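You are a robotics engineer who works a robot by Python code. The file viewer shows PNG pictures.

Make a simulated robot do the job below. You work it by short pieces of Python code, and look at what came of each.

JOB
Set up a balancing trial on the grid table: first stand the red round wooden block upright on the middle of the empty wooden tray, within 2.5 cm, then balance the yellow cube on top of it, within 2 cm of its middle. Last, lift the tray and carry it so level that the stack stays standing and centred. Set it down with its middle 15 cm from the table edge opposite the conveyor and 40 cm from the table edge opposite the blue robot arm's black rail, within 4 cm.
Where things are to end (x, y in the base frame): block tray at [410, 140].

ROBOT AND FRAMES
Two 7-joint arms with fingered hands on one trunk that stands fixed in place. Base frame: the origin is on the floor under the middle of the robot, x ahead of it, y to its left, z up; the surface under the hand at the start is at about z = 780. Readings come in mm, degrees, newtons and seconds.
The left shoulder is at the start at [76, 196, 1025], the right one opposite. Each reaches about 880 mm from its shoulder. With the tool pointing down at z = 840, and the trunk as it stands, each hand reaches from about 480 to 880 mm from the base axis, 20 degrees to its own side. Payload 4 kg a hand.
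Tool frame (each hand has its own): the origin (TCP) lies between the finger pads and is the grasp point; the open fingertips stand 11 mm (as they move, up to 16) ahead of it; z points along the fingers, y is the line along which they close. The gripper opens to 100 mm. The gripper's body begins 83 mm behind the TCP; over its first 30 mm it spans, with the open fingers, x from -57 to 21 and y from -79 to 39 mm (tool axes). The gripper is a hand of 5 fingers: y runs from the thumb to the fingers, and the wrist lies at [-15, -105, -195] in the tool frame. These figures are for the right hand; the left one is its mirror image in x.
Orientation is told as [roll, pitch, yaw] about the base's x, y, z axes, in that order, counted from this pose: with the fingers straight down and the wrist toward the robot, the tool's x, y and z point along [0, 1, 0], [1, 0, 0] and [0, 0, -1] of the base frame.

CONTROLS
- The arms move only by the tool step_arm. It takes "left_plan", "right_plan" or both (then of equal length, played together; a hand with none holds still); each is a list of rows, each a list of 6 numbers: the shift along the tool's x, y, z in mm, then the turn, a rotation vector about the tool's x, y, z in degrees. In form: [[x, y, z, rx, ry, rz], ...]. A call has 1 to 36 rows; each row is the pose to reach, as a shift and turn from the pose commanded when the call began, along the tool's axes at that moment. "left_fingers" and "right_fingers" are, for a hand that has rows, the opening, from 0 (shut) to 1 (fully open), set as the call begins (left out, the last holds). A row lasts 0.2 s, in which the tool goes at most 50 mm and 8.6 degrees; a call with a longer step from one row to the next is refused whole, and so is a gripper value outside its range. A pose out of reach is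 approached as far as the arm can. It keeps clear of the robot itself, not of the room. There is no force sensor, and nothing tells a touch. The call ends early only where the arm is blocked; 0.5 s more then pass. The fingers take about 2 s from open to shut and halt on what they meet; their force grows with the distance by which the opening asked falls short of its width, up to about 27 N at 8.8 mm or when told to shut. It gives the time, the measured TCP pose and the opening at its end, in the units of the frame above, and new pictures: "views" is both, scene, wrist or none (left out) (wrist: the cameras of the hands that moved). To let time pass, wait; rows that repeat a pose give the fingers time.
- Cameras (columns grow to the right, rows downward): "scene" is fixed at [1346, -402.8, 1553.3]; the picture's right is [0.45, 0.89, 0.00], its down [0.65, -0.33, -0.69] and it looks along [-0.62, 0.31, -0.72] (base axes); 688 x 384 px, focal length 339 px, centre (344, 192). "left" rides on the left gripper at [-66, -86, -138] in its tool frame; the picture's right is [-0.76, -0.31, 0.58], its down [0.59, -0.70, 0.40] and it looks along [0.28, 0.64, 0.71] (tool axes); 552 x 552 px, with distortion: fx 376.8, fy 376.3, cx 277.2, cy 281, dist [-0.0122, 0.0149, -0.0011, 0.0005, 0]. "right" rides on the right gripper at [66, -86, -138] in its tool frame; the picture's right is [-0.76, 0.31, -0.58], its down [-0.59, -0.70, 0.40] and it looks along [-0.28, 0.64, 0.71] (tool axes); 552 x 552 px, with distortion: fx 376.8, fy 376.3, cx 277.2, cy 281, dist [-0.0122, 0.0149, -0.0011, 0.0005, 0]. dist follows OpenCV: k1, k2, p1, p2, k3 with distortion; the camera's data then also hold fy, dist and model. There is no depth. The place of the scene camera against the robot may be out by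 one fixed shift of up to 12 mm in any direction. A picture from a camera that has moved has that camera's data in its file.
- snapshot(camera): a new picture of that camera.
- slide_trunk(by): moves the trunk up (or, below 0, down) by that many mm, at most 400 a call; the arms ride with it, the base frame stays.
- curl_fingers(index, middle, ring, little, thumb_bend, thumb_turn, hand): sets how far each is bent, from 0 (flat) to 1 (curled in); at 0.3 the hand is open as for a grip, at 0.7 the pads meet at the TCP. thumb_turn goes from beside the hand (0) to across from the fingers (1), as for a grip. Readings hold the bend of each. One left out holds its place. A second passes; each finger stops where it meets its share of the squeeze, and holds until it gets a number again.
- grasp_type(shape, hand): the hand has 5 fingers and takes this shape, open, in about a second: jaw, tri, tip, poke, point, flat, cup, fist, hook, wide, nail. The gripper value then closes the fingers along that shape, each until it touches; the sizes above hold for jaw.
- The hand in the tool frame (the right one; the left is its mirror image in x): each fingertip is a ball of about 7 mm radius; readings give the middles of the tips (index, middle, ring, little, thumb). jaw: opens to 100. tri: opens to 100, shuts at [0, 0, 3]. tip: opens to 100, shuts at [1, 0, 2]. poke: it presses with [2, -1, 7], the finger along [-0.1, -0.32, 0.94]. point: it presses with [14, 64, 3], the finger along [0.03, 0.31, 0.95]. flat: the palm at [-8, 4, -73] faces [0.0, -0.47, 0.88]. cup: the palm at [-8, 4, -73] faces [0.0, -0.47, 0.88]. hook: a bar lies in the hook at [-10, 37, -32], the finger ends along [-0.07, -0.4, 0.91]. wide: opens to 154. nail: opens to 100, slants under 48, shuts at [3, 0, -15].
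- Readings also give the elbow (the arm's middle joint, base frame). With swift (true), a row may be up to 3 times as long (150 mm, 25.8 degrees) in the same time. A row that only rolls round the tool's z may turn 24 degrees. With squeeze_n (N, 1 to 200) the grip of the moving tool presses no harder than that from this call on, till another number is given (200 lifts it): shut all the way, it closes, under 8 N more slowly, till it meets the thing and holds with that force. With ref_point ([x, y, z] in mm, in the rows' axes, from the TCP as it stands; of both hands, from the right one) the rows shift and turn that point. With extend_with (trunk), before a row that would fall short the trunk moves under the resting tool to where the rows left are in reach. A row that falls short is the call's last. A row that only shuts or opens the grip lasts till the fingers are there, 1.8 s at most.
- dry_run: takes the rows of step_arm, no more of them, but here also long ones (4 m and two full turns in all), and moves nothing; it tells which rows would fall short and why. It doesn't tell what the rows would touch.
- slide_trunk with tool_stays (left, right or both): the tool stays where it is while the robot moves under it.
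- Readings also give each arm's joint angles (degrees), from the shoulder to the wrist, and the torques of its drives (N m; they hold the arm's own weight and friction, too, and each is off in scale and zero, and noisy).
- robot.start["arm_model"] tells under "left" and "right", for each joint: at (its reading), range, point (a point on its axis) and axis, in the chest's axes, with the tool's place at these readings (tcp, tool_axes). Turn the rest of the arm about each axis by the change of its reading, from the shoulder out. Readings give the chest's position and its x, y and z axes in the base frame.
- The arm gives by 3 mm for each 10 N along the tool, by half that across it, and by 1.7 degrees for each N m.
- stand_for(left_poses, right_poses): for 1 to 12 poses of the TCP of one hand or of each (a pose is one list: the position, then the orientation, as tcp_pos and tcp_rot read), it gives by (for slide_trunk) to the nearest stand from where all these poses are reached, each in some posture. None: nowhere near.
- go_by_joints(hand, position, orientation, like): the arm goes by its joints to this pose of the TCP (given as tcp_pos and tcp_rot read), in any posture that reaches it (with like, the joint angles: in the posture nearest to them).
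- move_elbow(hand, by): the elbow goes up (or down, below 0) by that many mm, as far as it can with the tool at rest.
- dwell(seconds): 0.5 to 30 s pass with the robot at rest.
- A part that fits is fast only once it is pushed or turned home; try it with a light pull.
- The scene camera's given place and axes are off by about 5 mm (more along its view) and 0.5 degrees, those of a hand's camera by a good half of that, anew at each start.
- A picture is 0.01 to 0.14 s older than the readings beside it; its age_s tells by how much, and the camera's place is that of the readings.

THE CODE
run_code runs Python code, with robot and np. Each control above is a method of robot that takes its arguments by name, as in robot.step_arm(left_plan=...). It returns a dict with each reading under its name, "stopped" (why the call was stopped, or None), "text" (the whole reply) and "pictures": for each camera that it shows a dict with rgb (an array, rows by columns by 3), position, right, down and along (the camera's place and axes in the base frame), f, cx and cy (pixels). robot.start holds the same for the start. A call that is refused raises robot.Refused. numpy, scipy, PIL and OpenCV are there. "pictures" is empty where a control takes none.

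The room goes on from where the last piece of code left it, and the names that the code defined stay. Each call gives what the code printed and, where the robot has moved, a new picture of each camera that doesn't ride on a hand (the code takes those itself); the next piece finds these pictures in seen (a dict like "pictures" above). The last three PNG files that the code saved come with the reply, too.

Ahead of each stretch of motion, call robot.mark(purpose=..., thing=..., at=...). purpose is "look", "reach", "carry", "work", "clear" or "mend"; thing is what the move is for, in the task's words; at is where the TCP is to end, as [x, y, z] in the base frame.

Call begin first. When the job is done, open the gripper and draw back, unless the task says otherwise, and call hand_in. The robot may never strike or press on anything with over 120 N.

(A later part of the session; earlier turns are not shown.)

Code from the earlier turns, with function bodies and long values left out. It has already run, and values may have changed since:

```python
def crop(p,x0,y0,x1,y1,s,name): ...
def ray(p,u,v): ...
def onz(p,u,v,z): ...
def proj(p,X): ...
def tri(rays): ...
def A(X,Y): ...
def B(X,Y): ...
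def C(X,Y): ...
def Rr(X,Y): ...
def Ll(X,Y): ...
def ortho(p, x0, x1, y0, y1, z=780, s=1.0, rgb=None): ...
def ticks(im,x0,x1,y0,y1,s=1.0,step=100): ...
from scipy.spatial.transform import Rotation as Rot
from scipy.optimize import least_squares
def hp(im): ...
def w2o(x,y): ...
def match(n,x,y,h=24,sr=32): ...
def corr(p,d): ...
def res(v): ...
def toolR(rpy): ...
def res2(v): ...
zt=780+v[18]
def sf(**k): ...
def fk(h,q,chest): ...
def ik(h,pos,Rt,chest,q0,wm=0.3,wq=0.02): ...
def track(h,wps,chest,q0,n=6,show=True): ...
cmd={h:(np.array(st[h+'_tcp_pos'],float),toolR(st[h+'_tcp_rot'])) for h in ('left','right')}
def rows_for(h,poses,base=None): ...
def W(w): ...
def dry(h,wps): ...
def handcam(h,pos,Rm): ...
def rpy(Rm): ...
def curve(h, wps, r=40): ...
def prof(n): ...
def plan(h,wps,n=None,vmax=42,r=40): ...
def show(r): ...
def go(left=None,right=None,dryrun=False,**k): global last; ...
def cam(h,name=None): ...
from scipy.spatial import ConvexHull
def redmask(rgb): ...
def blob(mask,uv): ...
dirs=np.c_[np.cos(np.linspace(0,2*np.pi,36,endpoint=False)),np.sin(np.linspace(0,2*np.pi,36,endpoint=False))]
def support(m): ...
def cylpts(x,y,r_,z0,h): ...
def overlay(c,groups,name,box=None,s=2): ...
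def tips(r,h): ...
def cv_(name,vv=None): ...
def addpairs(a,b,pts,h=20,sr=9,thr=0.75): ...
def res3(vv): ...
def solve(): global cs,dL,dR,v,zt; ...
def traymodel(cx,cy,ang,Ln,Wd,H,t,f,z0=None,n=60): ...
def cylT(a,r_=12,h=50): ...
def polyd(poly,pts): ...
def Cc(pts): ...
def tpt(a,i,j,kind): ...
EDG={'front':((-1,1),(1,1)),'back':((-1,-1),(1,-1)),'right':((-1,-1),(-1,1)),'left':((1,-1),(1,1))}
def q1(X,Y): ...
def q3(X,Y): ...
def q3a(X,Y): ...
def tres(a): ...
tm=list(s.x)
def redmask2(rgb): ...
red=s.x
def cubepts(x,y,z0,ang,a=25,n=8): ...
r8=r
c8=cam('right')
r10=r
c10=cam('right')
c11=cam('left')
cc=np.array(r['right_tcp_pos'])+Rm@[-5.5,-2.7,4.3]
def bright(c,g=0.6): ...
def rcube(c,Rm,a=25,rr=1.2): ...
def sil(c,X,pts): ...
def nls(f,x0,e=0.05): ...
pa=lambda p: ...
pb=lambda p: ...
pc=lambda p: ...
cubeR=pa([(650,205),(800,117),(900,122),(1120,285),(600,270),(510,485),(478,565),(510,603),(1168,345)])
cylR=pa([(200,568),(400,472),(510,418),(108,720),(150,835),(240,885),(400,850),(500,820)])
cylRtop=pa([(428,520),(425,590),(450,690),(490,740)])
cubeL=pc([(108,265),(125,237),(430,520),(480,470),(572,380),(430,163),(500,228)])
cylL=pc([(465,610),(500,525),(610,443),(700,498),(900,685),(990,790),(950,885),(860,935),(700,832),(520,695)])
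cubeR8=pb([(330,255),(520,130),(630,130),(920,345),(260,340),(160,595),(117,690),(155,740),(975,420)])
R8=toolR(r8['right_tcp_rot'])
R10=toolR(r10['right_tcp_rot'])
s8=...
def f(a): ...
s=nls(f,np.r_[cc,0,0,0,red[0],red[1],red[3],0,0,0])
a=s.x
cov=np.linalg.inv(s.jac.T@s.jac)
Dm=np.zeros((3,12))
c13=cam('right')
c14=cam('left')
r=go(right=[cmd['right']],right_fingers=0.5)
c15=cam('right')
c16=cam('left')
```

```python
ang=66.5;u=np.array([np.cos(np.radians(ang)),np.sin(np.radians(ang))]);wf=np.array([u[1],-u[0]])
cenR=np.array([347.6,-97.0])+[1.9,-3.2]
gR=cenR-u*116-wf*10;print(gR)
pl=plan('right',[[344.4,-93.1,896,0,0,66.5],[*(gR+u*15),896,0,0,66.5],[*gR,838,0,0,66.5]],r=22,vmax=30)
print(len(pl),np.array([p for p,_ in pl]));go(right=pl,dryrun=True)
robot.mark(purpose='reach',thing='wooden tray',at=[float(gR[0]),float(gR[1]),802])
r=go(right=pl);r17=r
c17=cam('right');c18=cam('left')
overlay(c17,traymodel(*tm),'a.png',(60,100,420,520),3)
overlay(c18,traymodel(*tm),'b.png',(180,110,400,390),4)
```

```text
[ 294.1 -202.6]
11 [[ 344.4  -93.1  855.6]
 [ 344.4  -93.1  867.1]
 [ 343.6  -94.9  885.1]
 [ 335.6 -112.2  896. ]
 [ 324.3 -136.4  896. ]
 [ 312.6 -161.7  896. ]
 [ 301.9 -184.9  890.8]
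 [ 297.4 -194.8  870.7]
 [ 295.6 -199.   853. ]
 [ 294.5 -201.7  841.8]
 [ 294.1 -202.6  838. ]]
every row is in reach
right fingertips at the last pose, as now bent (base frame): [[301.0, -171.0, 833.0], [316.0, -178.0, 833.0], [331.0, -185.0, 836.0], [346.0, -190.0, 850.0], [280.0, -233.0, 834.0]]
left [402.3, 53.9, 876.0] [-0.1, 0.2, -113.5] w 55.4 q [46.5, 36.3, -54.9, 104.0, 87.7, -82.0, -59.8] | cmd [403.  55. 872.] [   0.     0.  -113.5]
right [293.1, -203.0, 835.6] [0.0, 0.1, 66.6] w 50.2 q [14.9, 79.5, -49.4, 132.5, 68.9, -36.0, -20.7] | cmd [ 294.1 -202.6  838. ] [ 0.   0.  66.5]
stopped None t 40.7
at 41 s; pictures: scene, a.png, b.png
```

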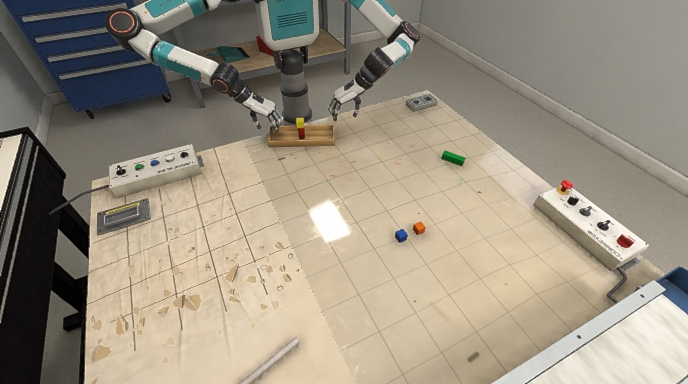

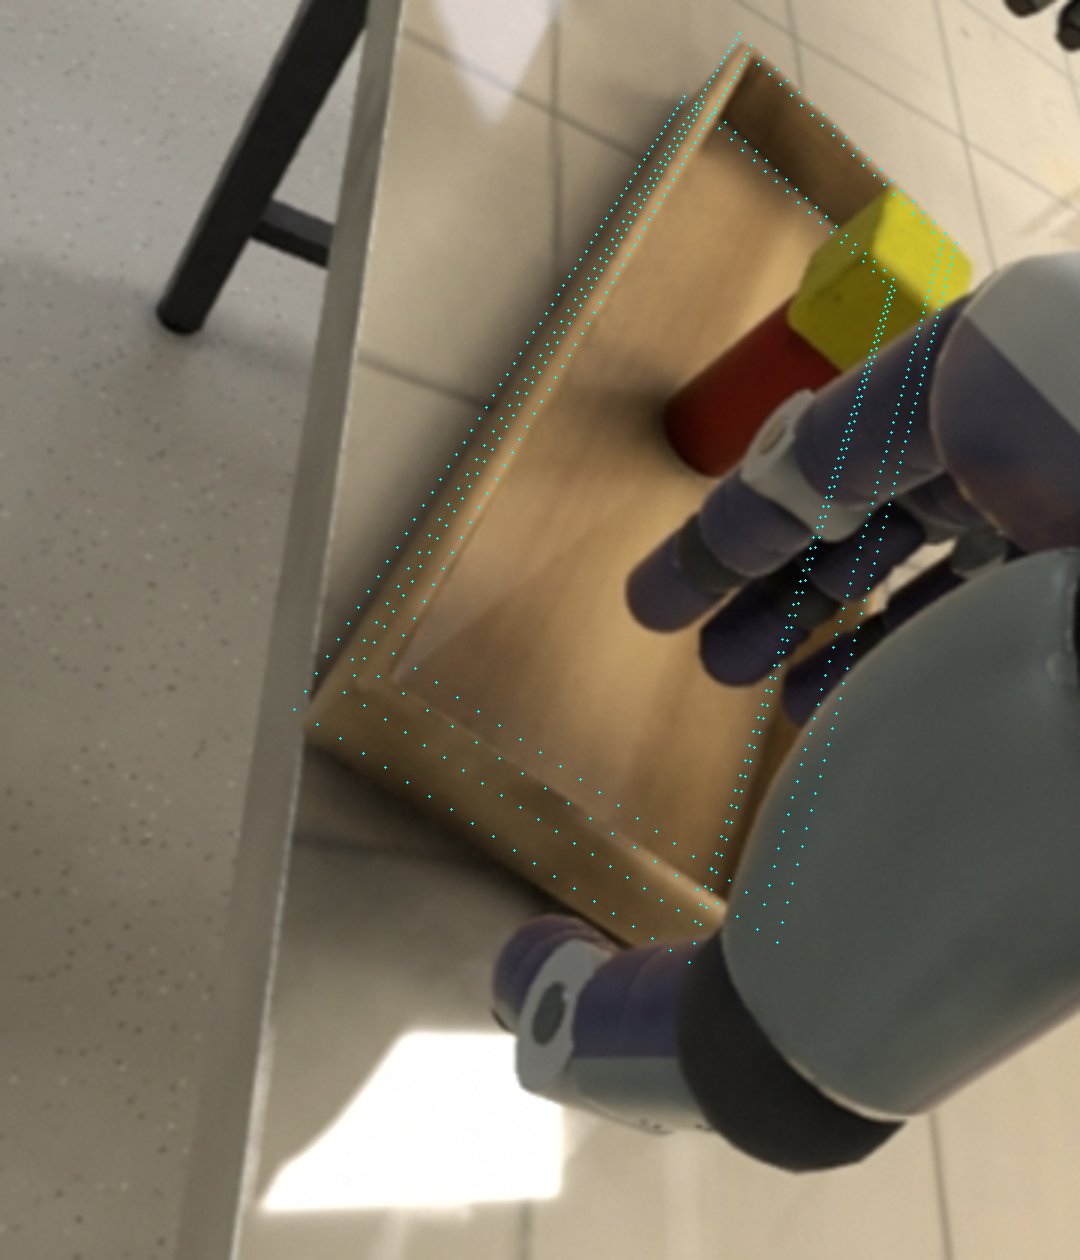

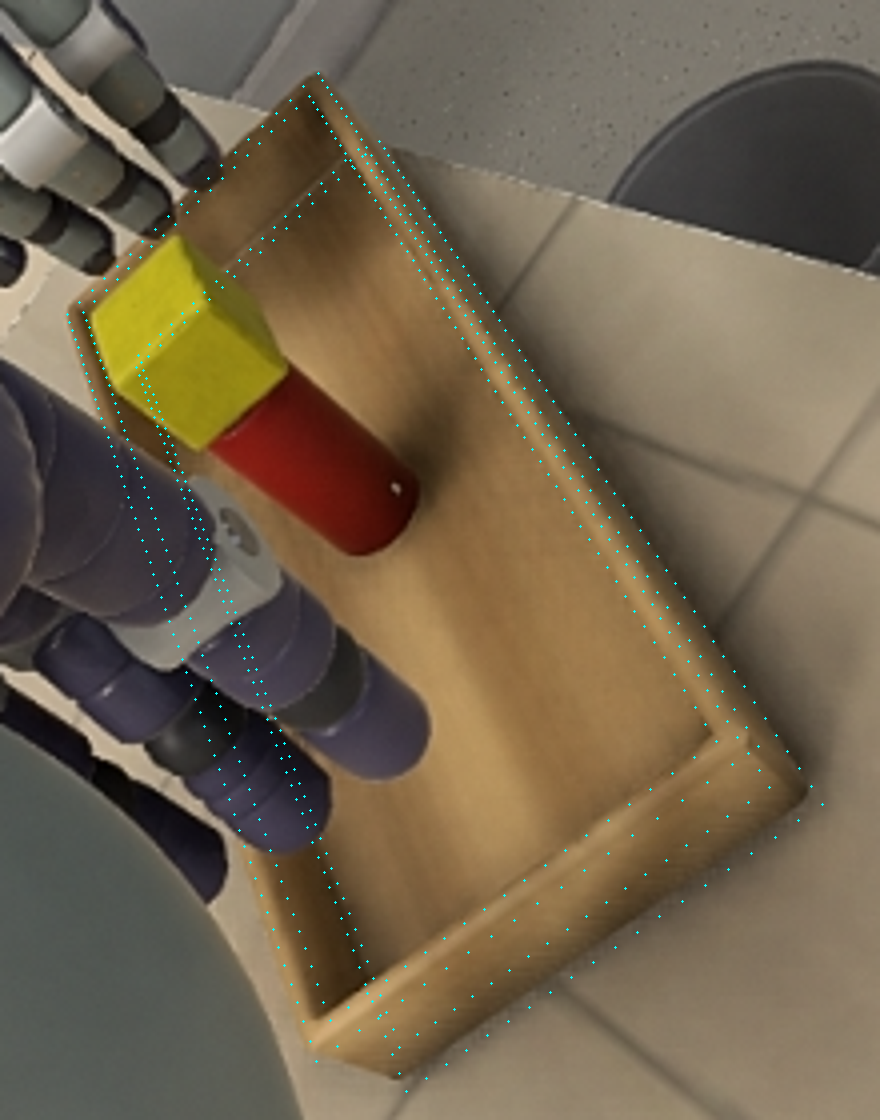

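```python
ea=lambda X,Y:(60+X/3-.5,100+Y/3-.5)
eb=lambda X,Y:(180+X/4-.5,110+Y/4-.5)
obsL=[('left','ob',eb(440,1050)),('left','ob',eb(780,815)),('left','it',eb(345,1002)),('left','it',eb(690,745)),('back','ob',eb(785,760)),('back','ob',eb(420,205)),('back','it',eb(700,710)),('back','it',eb(330,120)),
      ('front','ot',eb(300,1020)),('front','ot',eb(250,870)),('front','ot',eb(75,340)),('front','if',eb(362,965)),('right','ot',eb(290,93)),('right','ot',eb(90,290)),('right','if',eb(335,165)),('right','if',eb(230,262))]
obsR=[('right','ob',ea(330,752)),('right','ob',ea(620,940)),('right','it',ea(420,697)),('right','it',ea(715,897)),('back','it',ea(405,665)),('back','it',ea(740,85)),('back','ob',ea(320,690)),('back','ob',ea(660,150)),
      ('left','ot',ea(770,62)),('left','ot',ea(880,178)),('left','if',ea(730,130)),('left','if',ea(825,218)),('front','if',ea(720,870))]
def eres(a,c,ob,off=np.zeros(3)):
    out=[]
    for e,k,uv in ob:
        o,d=ray(c,*uv);p1,p2=[tpt(a,*ij,k)+off for ij in EDG[e]]
        nn=np.cross(d,p2-p1);nn/=np.linalg.norm(nn);out.append((p1-o)@nn/0.7)
    return np.array(out)
s=least_squares(lambda a:np.r_[tres(a[:8])*0.6,eres(a[:8],c18,obsL,np.array([0,0,a[11]])),eres(a[:8],c17,obsR,a[8:11]),a[8:11]/4,a[11]/1.5],tm+[0,0,0,0],loss='soft_l1')
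print(s.x);print(s.fun);tm2=s.x[:8];offR=s.x[8:11];offL=np.array([0,0,s.x[11]])
# stack
def ymask(rgb):
    f=rgb.astype(float);return (f[...,2]<0.33*f[...,1])&(f[...,1]>0.78*f[...,0])&(f[...,0]>50)
sy=support(blob(ymask(c18['rgb']),np.array([225,195])))
s=least_squares(lambda a:(proj(c18,rcube(np.array([a[0],a[1],850.0]),Rot.from_euler('z',a[2],degrees=True).as_matrix()))@dirs.T).max(0)-sy,[346,-96,67],loss='soft_l1');print('cube',s.x,np.std(s.fun),'red',red)
overlay(c17,[g+offR for g in traymodel(*tm2)],'a.png',(60,100,420,520),3)
overlay(c18,[g+offL for g in traymodel(*tm2)]+[cylpts(*red)[::3],cubepts(s.x[0],s.x[1],837.5,s.x[2])],'b.png',(180,110,400,390),4)
```

```text
[347.5 -96.8  66.4 238.7  93.4  26.3   4.8   5.1   0.1  -4.    2.8   1.5]
[ 0.1 -0.2 -0.1 -0.4 -0.3  0.  -0.3  0.5  0.2  0.4  0.3  0.7 -0.2  0.  -0.3 -0.   0.9 -0.2 -0.7 -0.7  0.5  0.4  0.7  0.3  0.3  0.8  0.3  0.2 -0.4 -0.4  0.9
 -0.7 -0.7 -0.3  1.   1.4  0.  -0.1 -0.2 -0.6 -0.4  0.8  0.1 -0.2  0.3 -0.4 -0.  -0.4 -1.2 -0.4  0.   0.4  1.4 -1.3  0.2  0.5  1.2  0.  -1.   0.7  1. ]
cube [344.5 -98.9  65.7] 0.46079876029757033 red [346.  -95.6  12.1 787.4  50.2]
at 41 s; pictures: a.png, b.png
```

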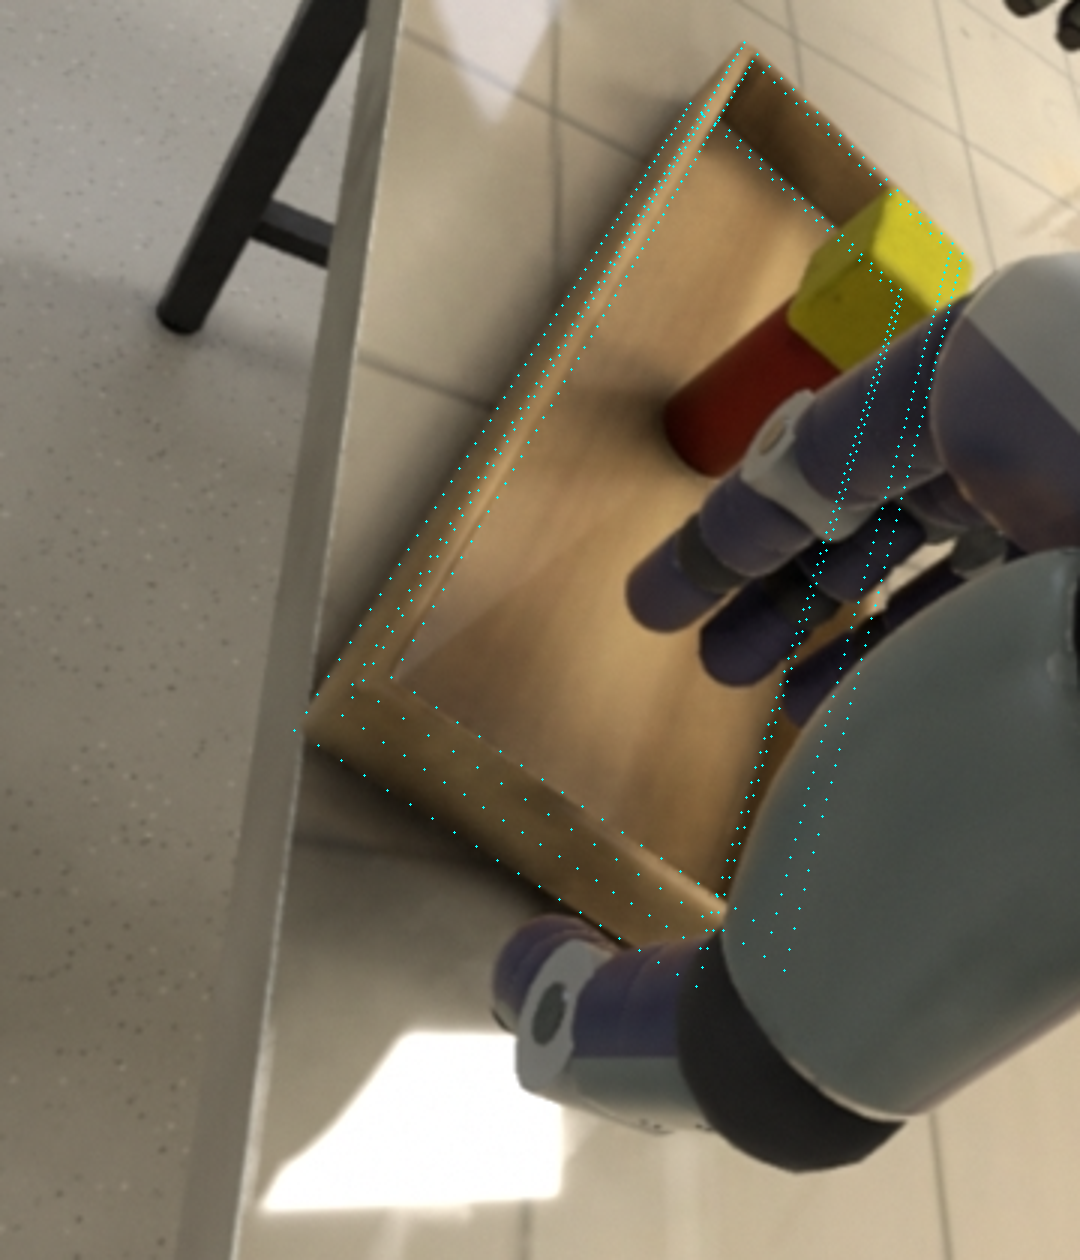

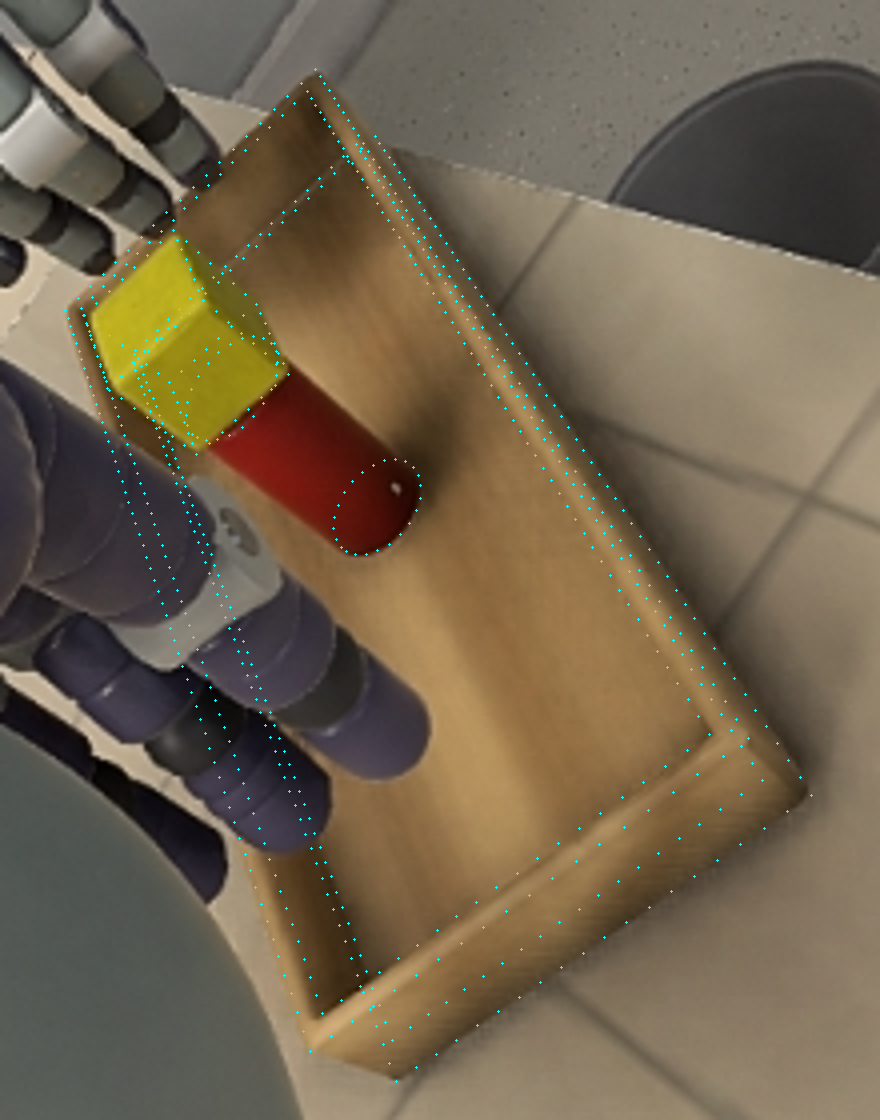

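```python
ang=66.4;u=np.array([np.cos(np.radians(ang)),np.sin(np.radians(ang))]);wf=np.array([u[1],-u[0]])
gL=tm2[:2]+u*115.5-wf*10;gR=tm2[:2]+offR[:2]-u*115.5-wf*10+[0.5,0.4];print(gL,gR)
pL=plan('left',[[*gL,842,0,0,-113.6],[*gL,801,0,0,-113.6]],n=8,r=22)
pR=plan('right',[[*gR,803.3,0,0,66.4]],n=8)
go(left=pL,right=pR,dryrun=True)
robot.mark(purpose='reach',thing='wooden tray',at=[float(gL[0]),float(gL[1]),802])
r=go(left=pL,right=pR,left_fingers=0.35,right_fingers=0.35);r19=r
print(tips(r,'left'),tips(r,'right'))
c19=cam('right');c20=cam('left')
overlay(c19,[g+offR for g in traymodel(*tm2)],'a.png',(100,80,420,480),3)
overlay(c20,[g+offL for g in traymodel(*tm2)],'b.png',(140,80,460,480),3)
```

```text
[384.6  13. ] [ 292.8 -202.3]
every row is in reach
left fingertips at the last pose, as now bent (base frame): [[365.0, -18.0, 799.0], [380.0, -24.0, 800.0], [395.0, -31.0, 802.0], [409.0, -38.0, 816.0], [399.0, 45.0, 800.0]]
right fingertips at the last pose, as now bent (base frame): [[299.0, -171.0, 799.0], [315.0, -178.0, 799.0], [330.0, -184.0, 802.0], [345.0, -189.0, 816.0], [279.0, -233.0, 800.0]]
left [383.3, 12.7, 803.4] [-0.1, 0.2, -113.5] w 34.6 q [41.3, 30.9, -59.8, 99.4, 80.0, -75.5, -61.4] | cmd [384.6  13.  801. ] [   0.     0.  -113.6]
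right [291.6, -203.6, 803.2] [0.0, 0.1, 66.6] w 33.9 q [12.8, 76.2, -51.3, 128.7, 65.8, -34.1, -22.3] | cmd [ 292.8 -202.3  803.3] [ 0.   0.  66.4]
stopped None t 42.8
[[367.6  -7.7 799.5]
 [382.7 -14.6 799.4]
 [398.  -22.2 802.3]
 [412.2 -29.2 815.4]
 [393.   35.3 800.6]] [[ 295.6 -179.6  799.1]
 [ 311.8 -185.8  799.3]
 [ 327.1 -191.8  801.9]
 [ 340.7 -196.4  813.7]
 [ 281.5 -225.9  800.4]]
at 43 s; pictures: scene, a.png, b.png
```

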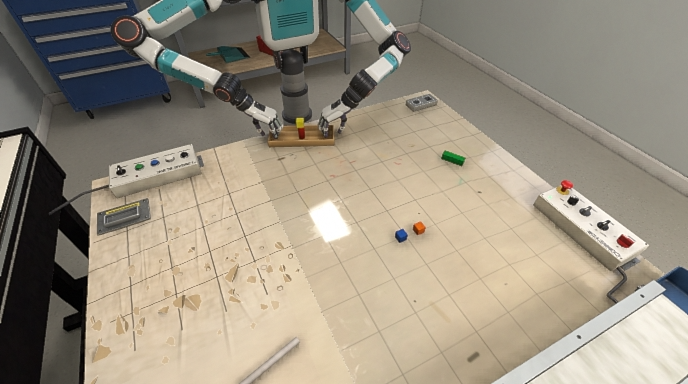

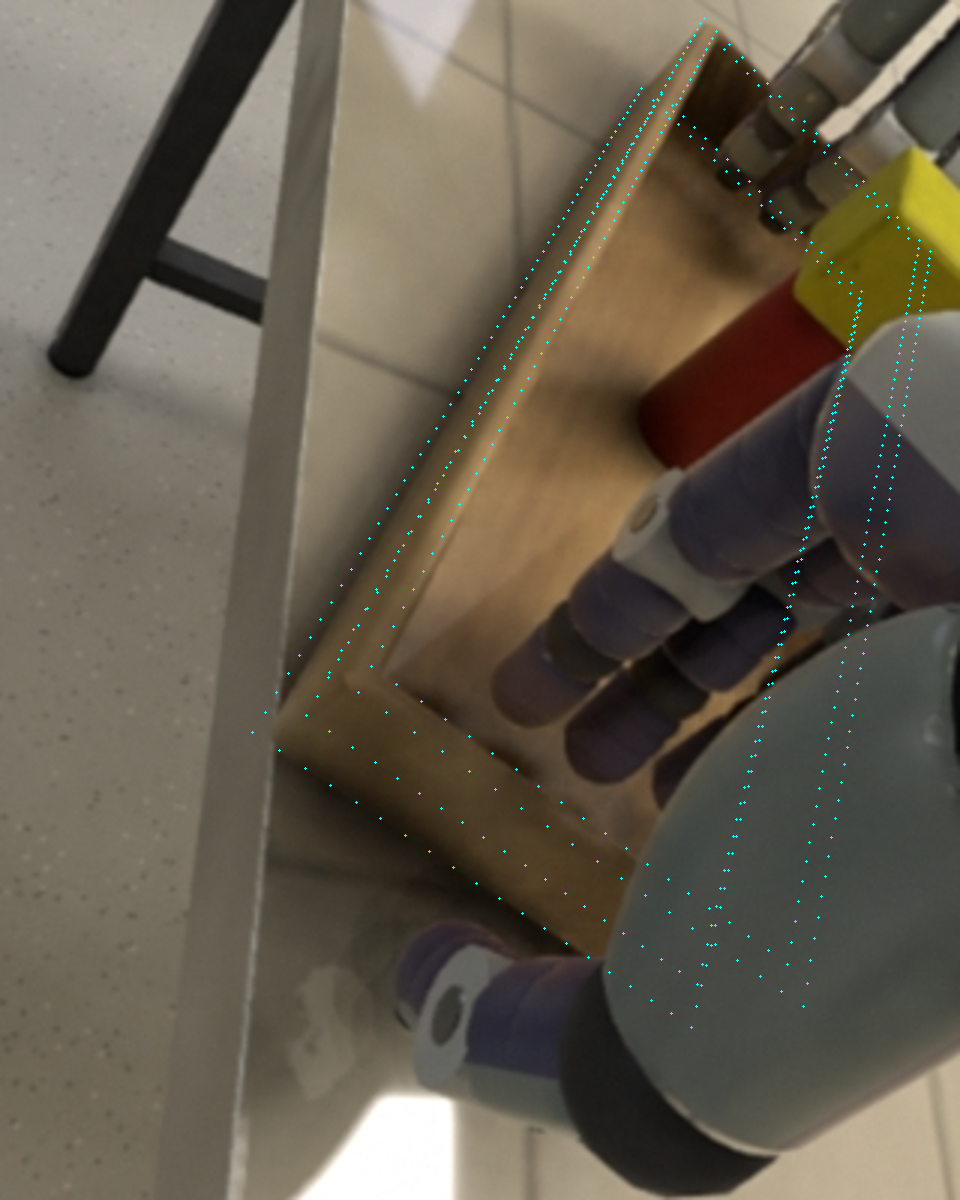

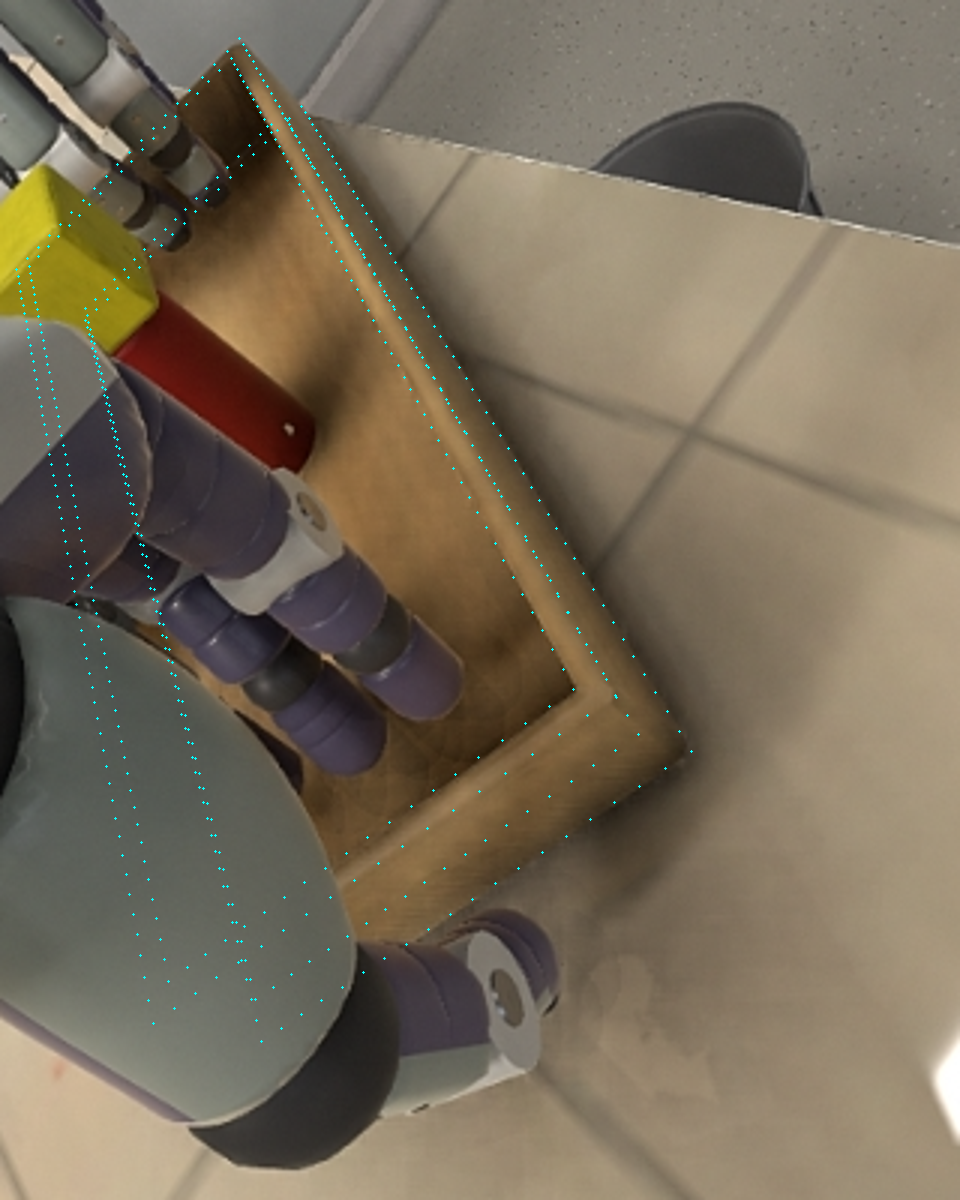

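```python
r=go(left=[cmd['left']],right=[cmd['right']],left_fingers=0,right_fingers=0,squeeze_n=24);r21=r
for h in('left','right'):print(r[h+'_fingertips'],r[h+'_bend'])
c21=cam('right');c22=cam('left')
overlay(bright(c21,.8),[g+offR for g in traymodel(*tm2)],'a.png',(100,80,420,480),3)
overlay(bright(c22,.8),[g+offL for g in traymodel(*tm2)],'b.png',(140,80,460,480),3)
```

```text
left [383.6, 13.0, 803.6] [-0.1, 0.2, -113.6] w 0.2 q [41.3, 30.9, -59.8, 99.4, 80.0, -75.6, -61.6] | cmd [384.6  13.  801. ] [   0.     0.  -113.6]
right [291.3, -203.8, 802.8] [-0.1, 0.0, 66.7] w 1.9 q [12.9, 76.2, -51.4, 128.7, 65.9, -34.2, -22.6] | cmd [ 292.8 -202.3  803.3] [ 0.   0.  66.4]
stopped None t 45.3
[[-7.4, 5.7, 1.7], [11.4, 6.7, 3.5], [27.0, 5.3, -0.5], [42.9, 2.7, -12.3], [0.3, -7.9, 3.0]] [0.71, 0.7, 0.71, 0.72, 0.7, 1.0]
[[1.7, 7.6, 2.6], [-9.9, 7.5, 4.4], [-26.6, 7.8, 0.0], [-42.5, 5.7, -11.6], [0.2, -5.9, 3.4]] [0.7, 0.69, 0.69, 0.71, 0.71, 1.0]
at 45 s; pictures: scene, a.png, b.png
```

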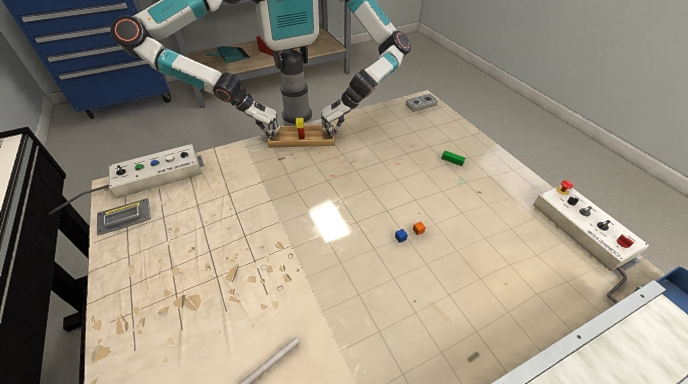

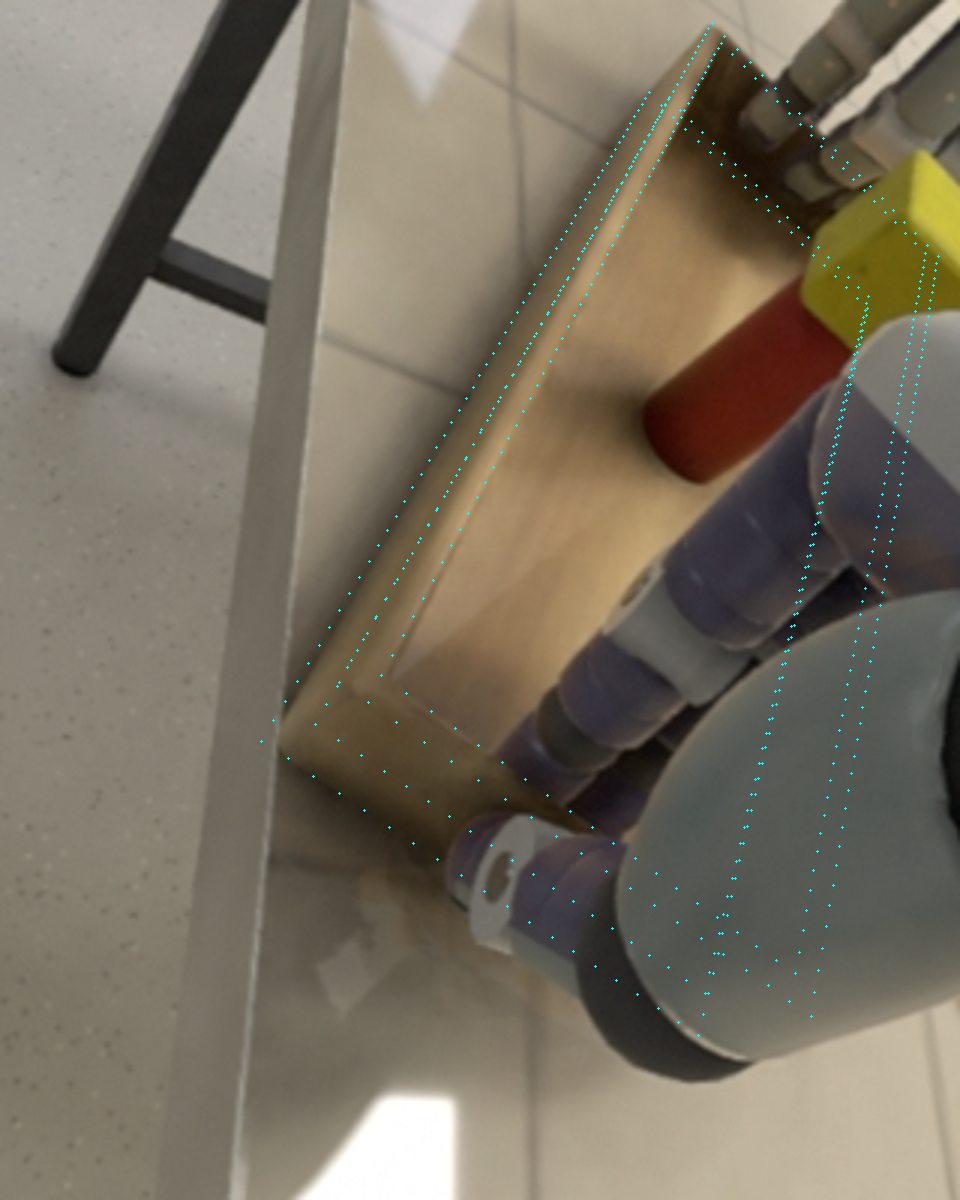

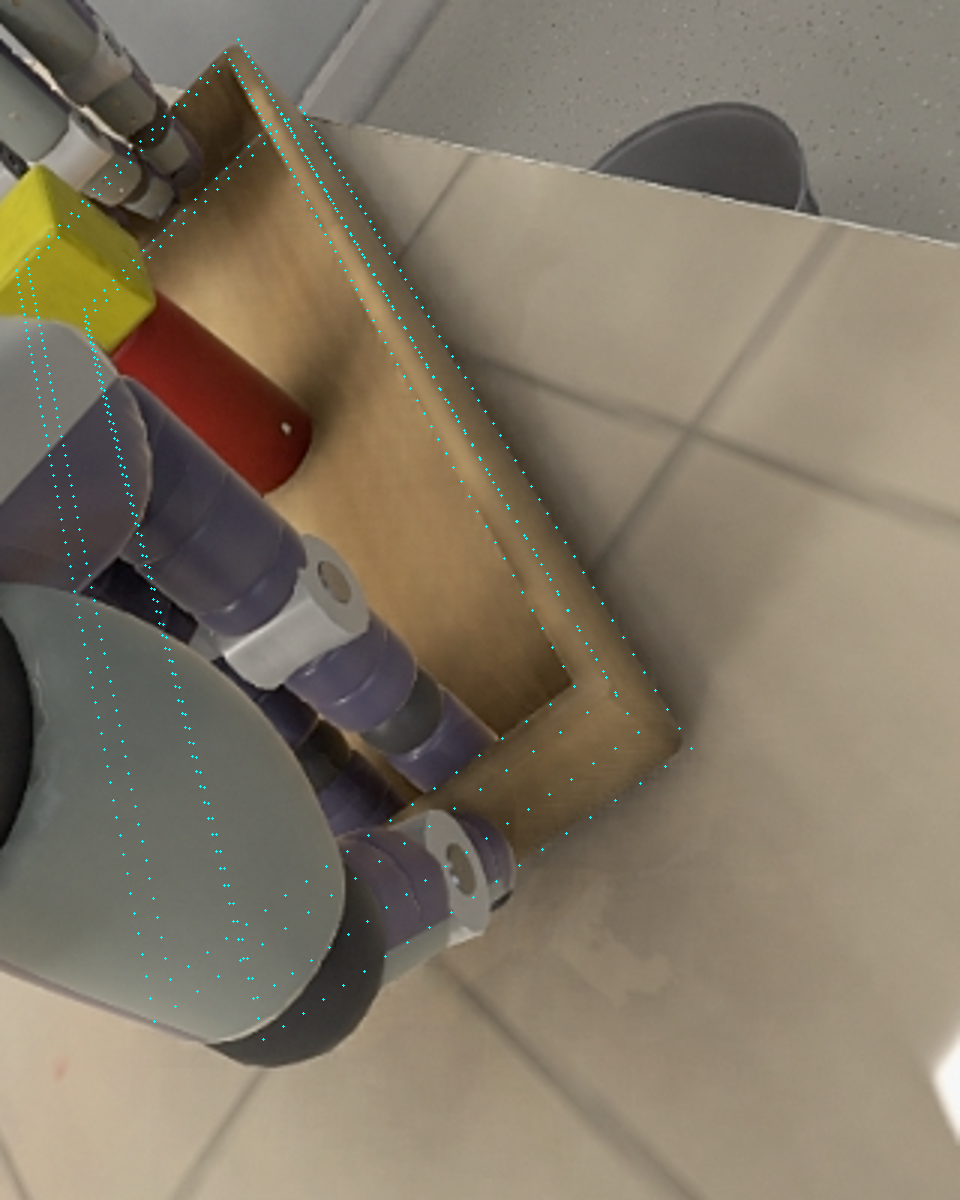

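```python
base={h:(cmd[h][0].copy(),cmd[h][1].copy()) for h in cmd}
def both(offs): return {h:[(base[h][0]+np.array(o,float),base[h][1]) for o in offs] for h in base}
D=np.array([410-347.7,140+98.0,0])
full=both([[0,0,45],D*.25+[0,0,45],D*.5+[0,0,45],D*.75+[0,0,45],D+[0,0,45],D,D+[0,0,100]])
go(**full,dryrun=True)
robot.mark(purpose='carry',thing='wooden tray with the stack',at=[float(x) for x in base['right'][0]+D])
r=go(**both([[0,0,45*s] for s in prof(8)]));r23=r
for h in('left','right'):print(r[h+'_fingertips'])
c23=cam('right');c24=cam('left')
dRr=np.array(r['right_tcp_pos'])-r21['right_tcp_pos'];dLl=np.array(r['left_tcp_pos'])-r21['left_tcp_pos']
overlay(bright(c23,.8),[g+offR+dRr for g in traymodel(*tm2)],'a.png',(100,80,420,480),3)
overlay(bright(c24,.8),[g+offL+dLl for g in traymodel(*tm2)],'b.png',(140,80,460,480),3)
```

```text
every row is in reach
left fingertips at the last pose, as now bent (base frame): [[437.0, 247.0, 902.0], [455.0, 240.0, 900.0], [469.0, 234.0, 904.0], [485.0, 230.0, 917.0], [449.0, 257.0, 901.0]]
right fingertips at the last pose, as now bent (base frame): [[356.0, 43.0, 901.0], [367.0, 39.0, 899.0], [382.0, 32.0, 903.0], [396.0, 24.0, 915.0], [352.0, 30.0, 900.0]]
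left [384.8, 12.2, 849.3] [-0.1, 0.1, -113.7] w 0.2 q [44.3, 31.7, -58.0, 104.1, 82.2, -79.2, -56.6] | cmd [384.6  13.  846. ] [   0.     0.  -113.6]
right [291.8, -202.9, 848.8] [-0.1, 0.0, 66.8] w 2.1 q [15.3, 81.1, -48.5, 134.4, 70.0, -36.6, -20.1] | cmd [ 292.8 -202.3  848.3] [ 0.   0.  66.4]
stopped None t 47.2
[[-7.8, 6.1, 1.8], [10.3, 6.4, 3.5], [27.7, 6.6, -0.1], [42.9, 2.7, -12.3], [0.3, -7.9, 3.0]]
[[1.7, 7.6, 2.6], [-10.7, 8.2, 4.2], [-28.7, 8.5, 0.1], [-42.5, 5.7, -11.6], [-0.9, -5.9, 3.6]]
at 47 s; pictures: scene, a.png, b.png
```

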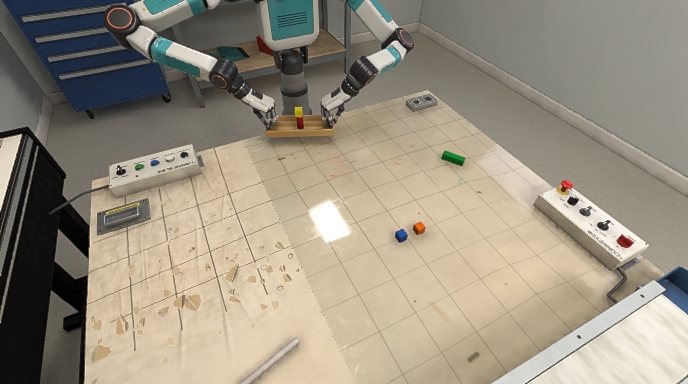

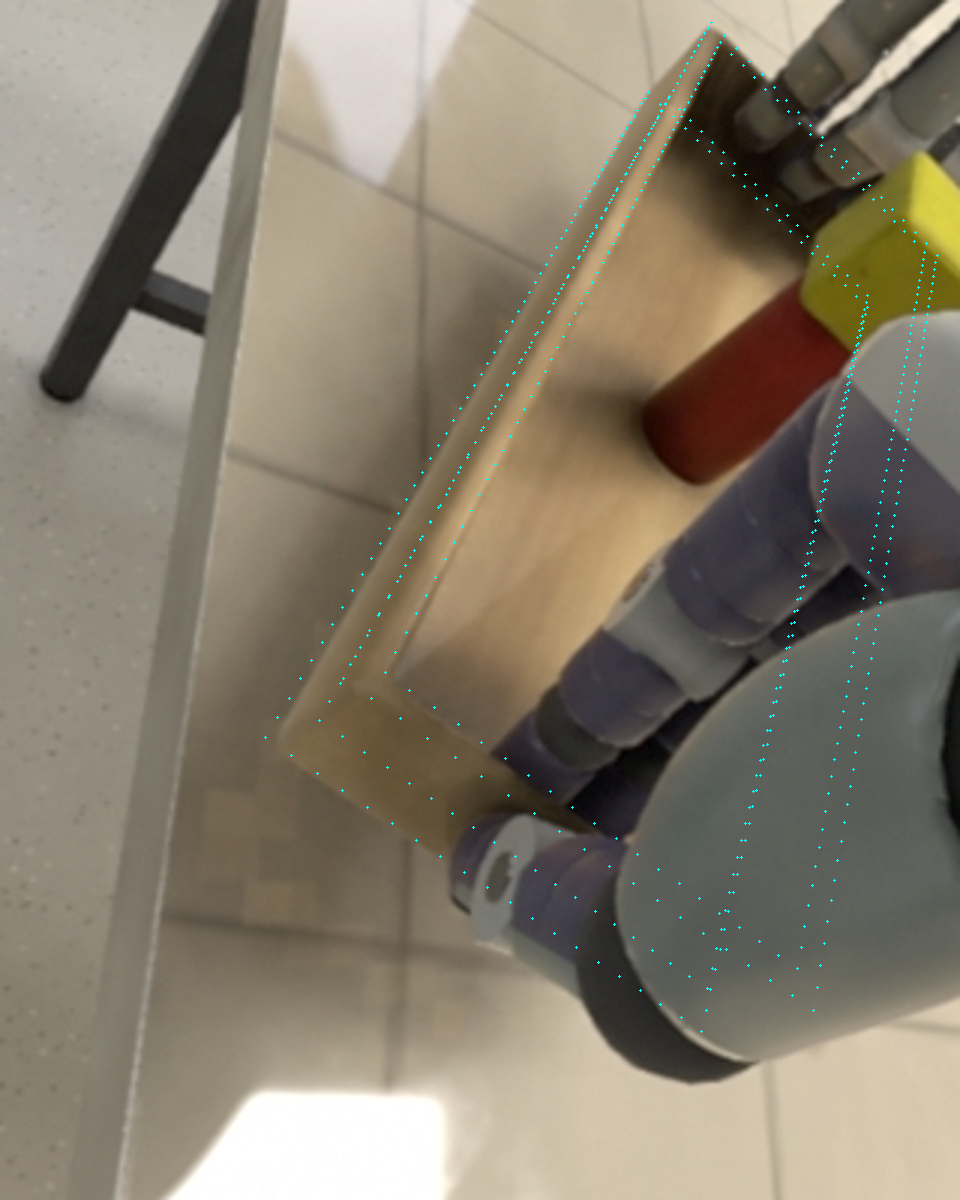

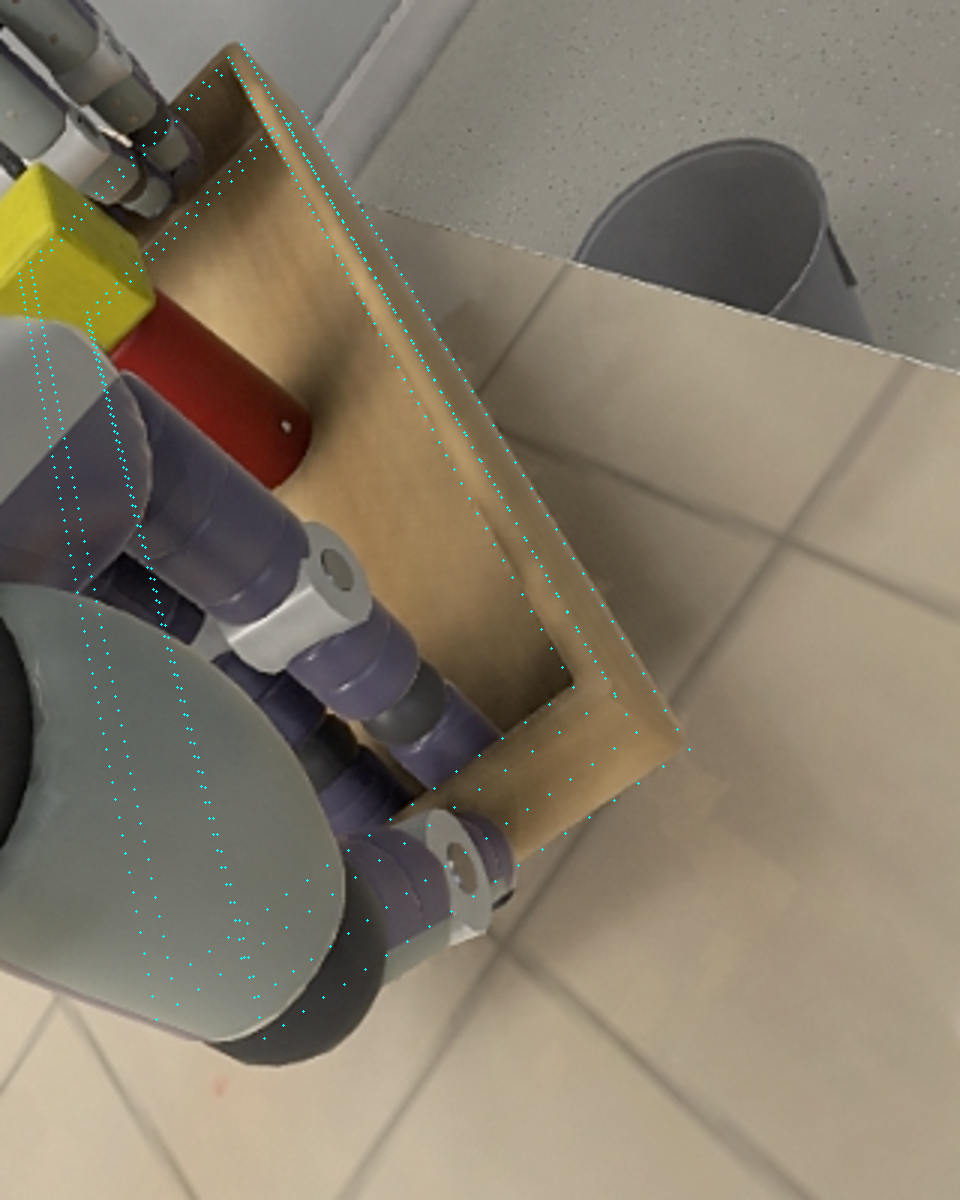

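```python
n=25;k=np.arange(1,n+1)
ease=lambda t:0.5-0.5*np.cos(np.pi*np.clip(t,0,1))
sh=ease(k/18);tz=np.clip((k-12)/13,0,1);sz=tz**3*(10-15*tz+6*tz**2)*0.5+0.5*ease(tz)
offs=[D*a+[0,0,45-45.3*b] for a,b in zip(sh,sz)];print(np.array(offs))
go(**both(offs),dryrun=True)
robot.mark(purpose='carry',thing='wooden tray with the stack',at=[float(x) for x in base['right'][0]+D])
r=go(**both(offs));r25=r
for h in('left','right'):print(r[h+'_fingertips'])
c25=cam('right');c26=cam('left')
overlay(bright(c25,.8),[g+offR+D for g in traymodel(*tm2)],'a.png',(100,80,420,480),3)
overlay(bright(c26,.8),[g+offL+D for g in traymodel(*tm2)],'b.png',(140,80,460,480),3)
```

```text
[[  0.5   1.8  45. ]
 [  1.9   7.2  45. ]
 [  4.2  15.9  45. ]
 [  7.3  27.8  45. ]
 [ 11.1  42.5  45. ]
 [ 15.6  59.5  45. ]
 [ 20.5  78.3  45. ]
 [ 25.7  98.3  45. ]
 [ 31.2 119.   45. ]
 [ 36.6 139.7  45. ]
 [ 41.8 159.7  45. ]
 [ 46.7 178.5  45. ]
 [ 51.2 195.5  44.6]
 [ 55.  210.2  43.1]
 [ 58.1 222.1  40.2]
 [ 60.4 230.8  36.2]
 [ 61.8 236.2  31.1]
 [ 62.3 238.   25.3]
 [ 62.3 238.   19.4]
 [ 62.3 238.   13.6]
 [ 62.3 238.    8.5]
 [ 62.3 238.    4.5]
 [ 62.3 238.    1.6]
 [ 62.3 238.    0.1]
 [ 62.3 238.   -0.3]]
every row is in reach
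left fingertips at the last pose, as now bent (base frame): [[436.0, 248.0, 801.0], [454.0, 240.0, 799.0], [469.0, 233.0, 803.0], [484.0, 230.0, 816.0], [449.0, 257.0, 800.0]]
right fingertips at the last pose, as now bent (base frame): [[356.0, 43.0, 800.0], [368.0, 38.0, 798.0], [383.0, 31.0, 802.0], [396.0, 23.0, 814.0], [353.0, 29.0, 799.0]]
left [446.9, 251.0, 803.3] [-0.1, 0.1, -113.7] w 0.2 q [41.8, 48.6, -49.6, 81.4, 96.6, -85.5, -94.3] | cmd [446.9 251.  800.7] [   0.     0.  -113.6]
right [354.8, 35.4, 802.3] [0.0, 0.1, 66.4] w 0.2 q [28.7, 30.6, -60.0, 118.0, 38.5, -65.0, 0.1] | cmd [355.1  35.7 803. ] [ 0.   0.  66.4]
stopped None t 52.6
[[-7.3, 6.1, 1.5], [10.9, 5.6, 4.4], [27.7, 6.6, -0.1], [42.9, 2.7, -12.3], [-1.2, -7.4, 3.2]]
[[7.4, 7.0, 2.2], [-10.7, 8.4, 3.0], [-28.7, 8.5, 0.1], [-42.5, 5.7, -11.6], [0.4, -6.2, 2.3]]
at 53 s; pictures: scene, a.png, b.png
```

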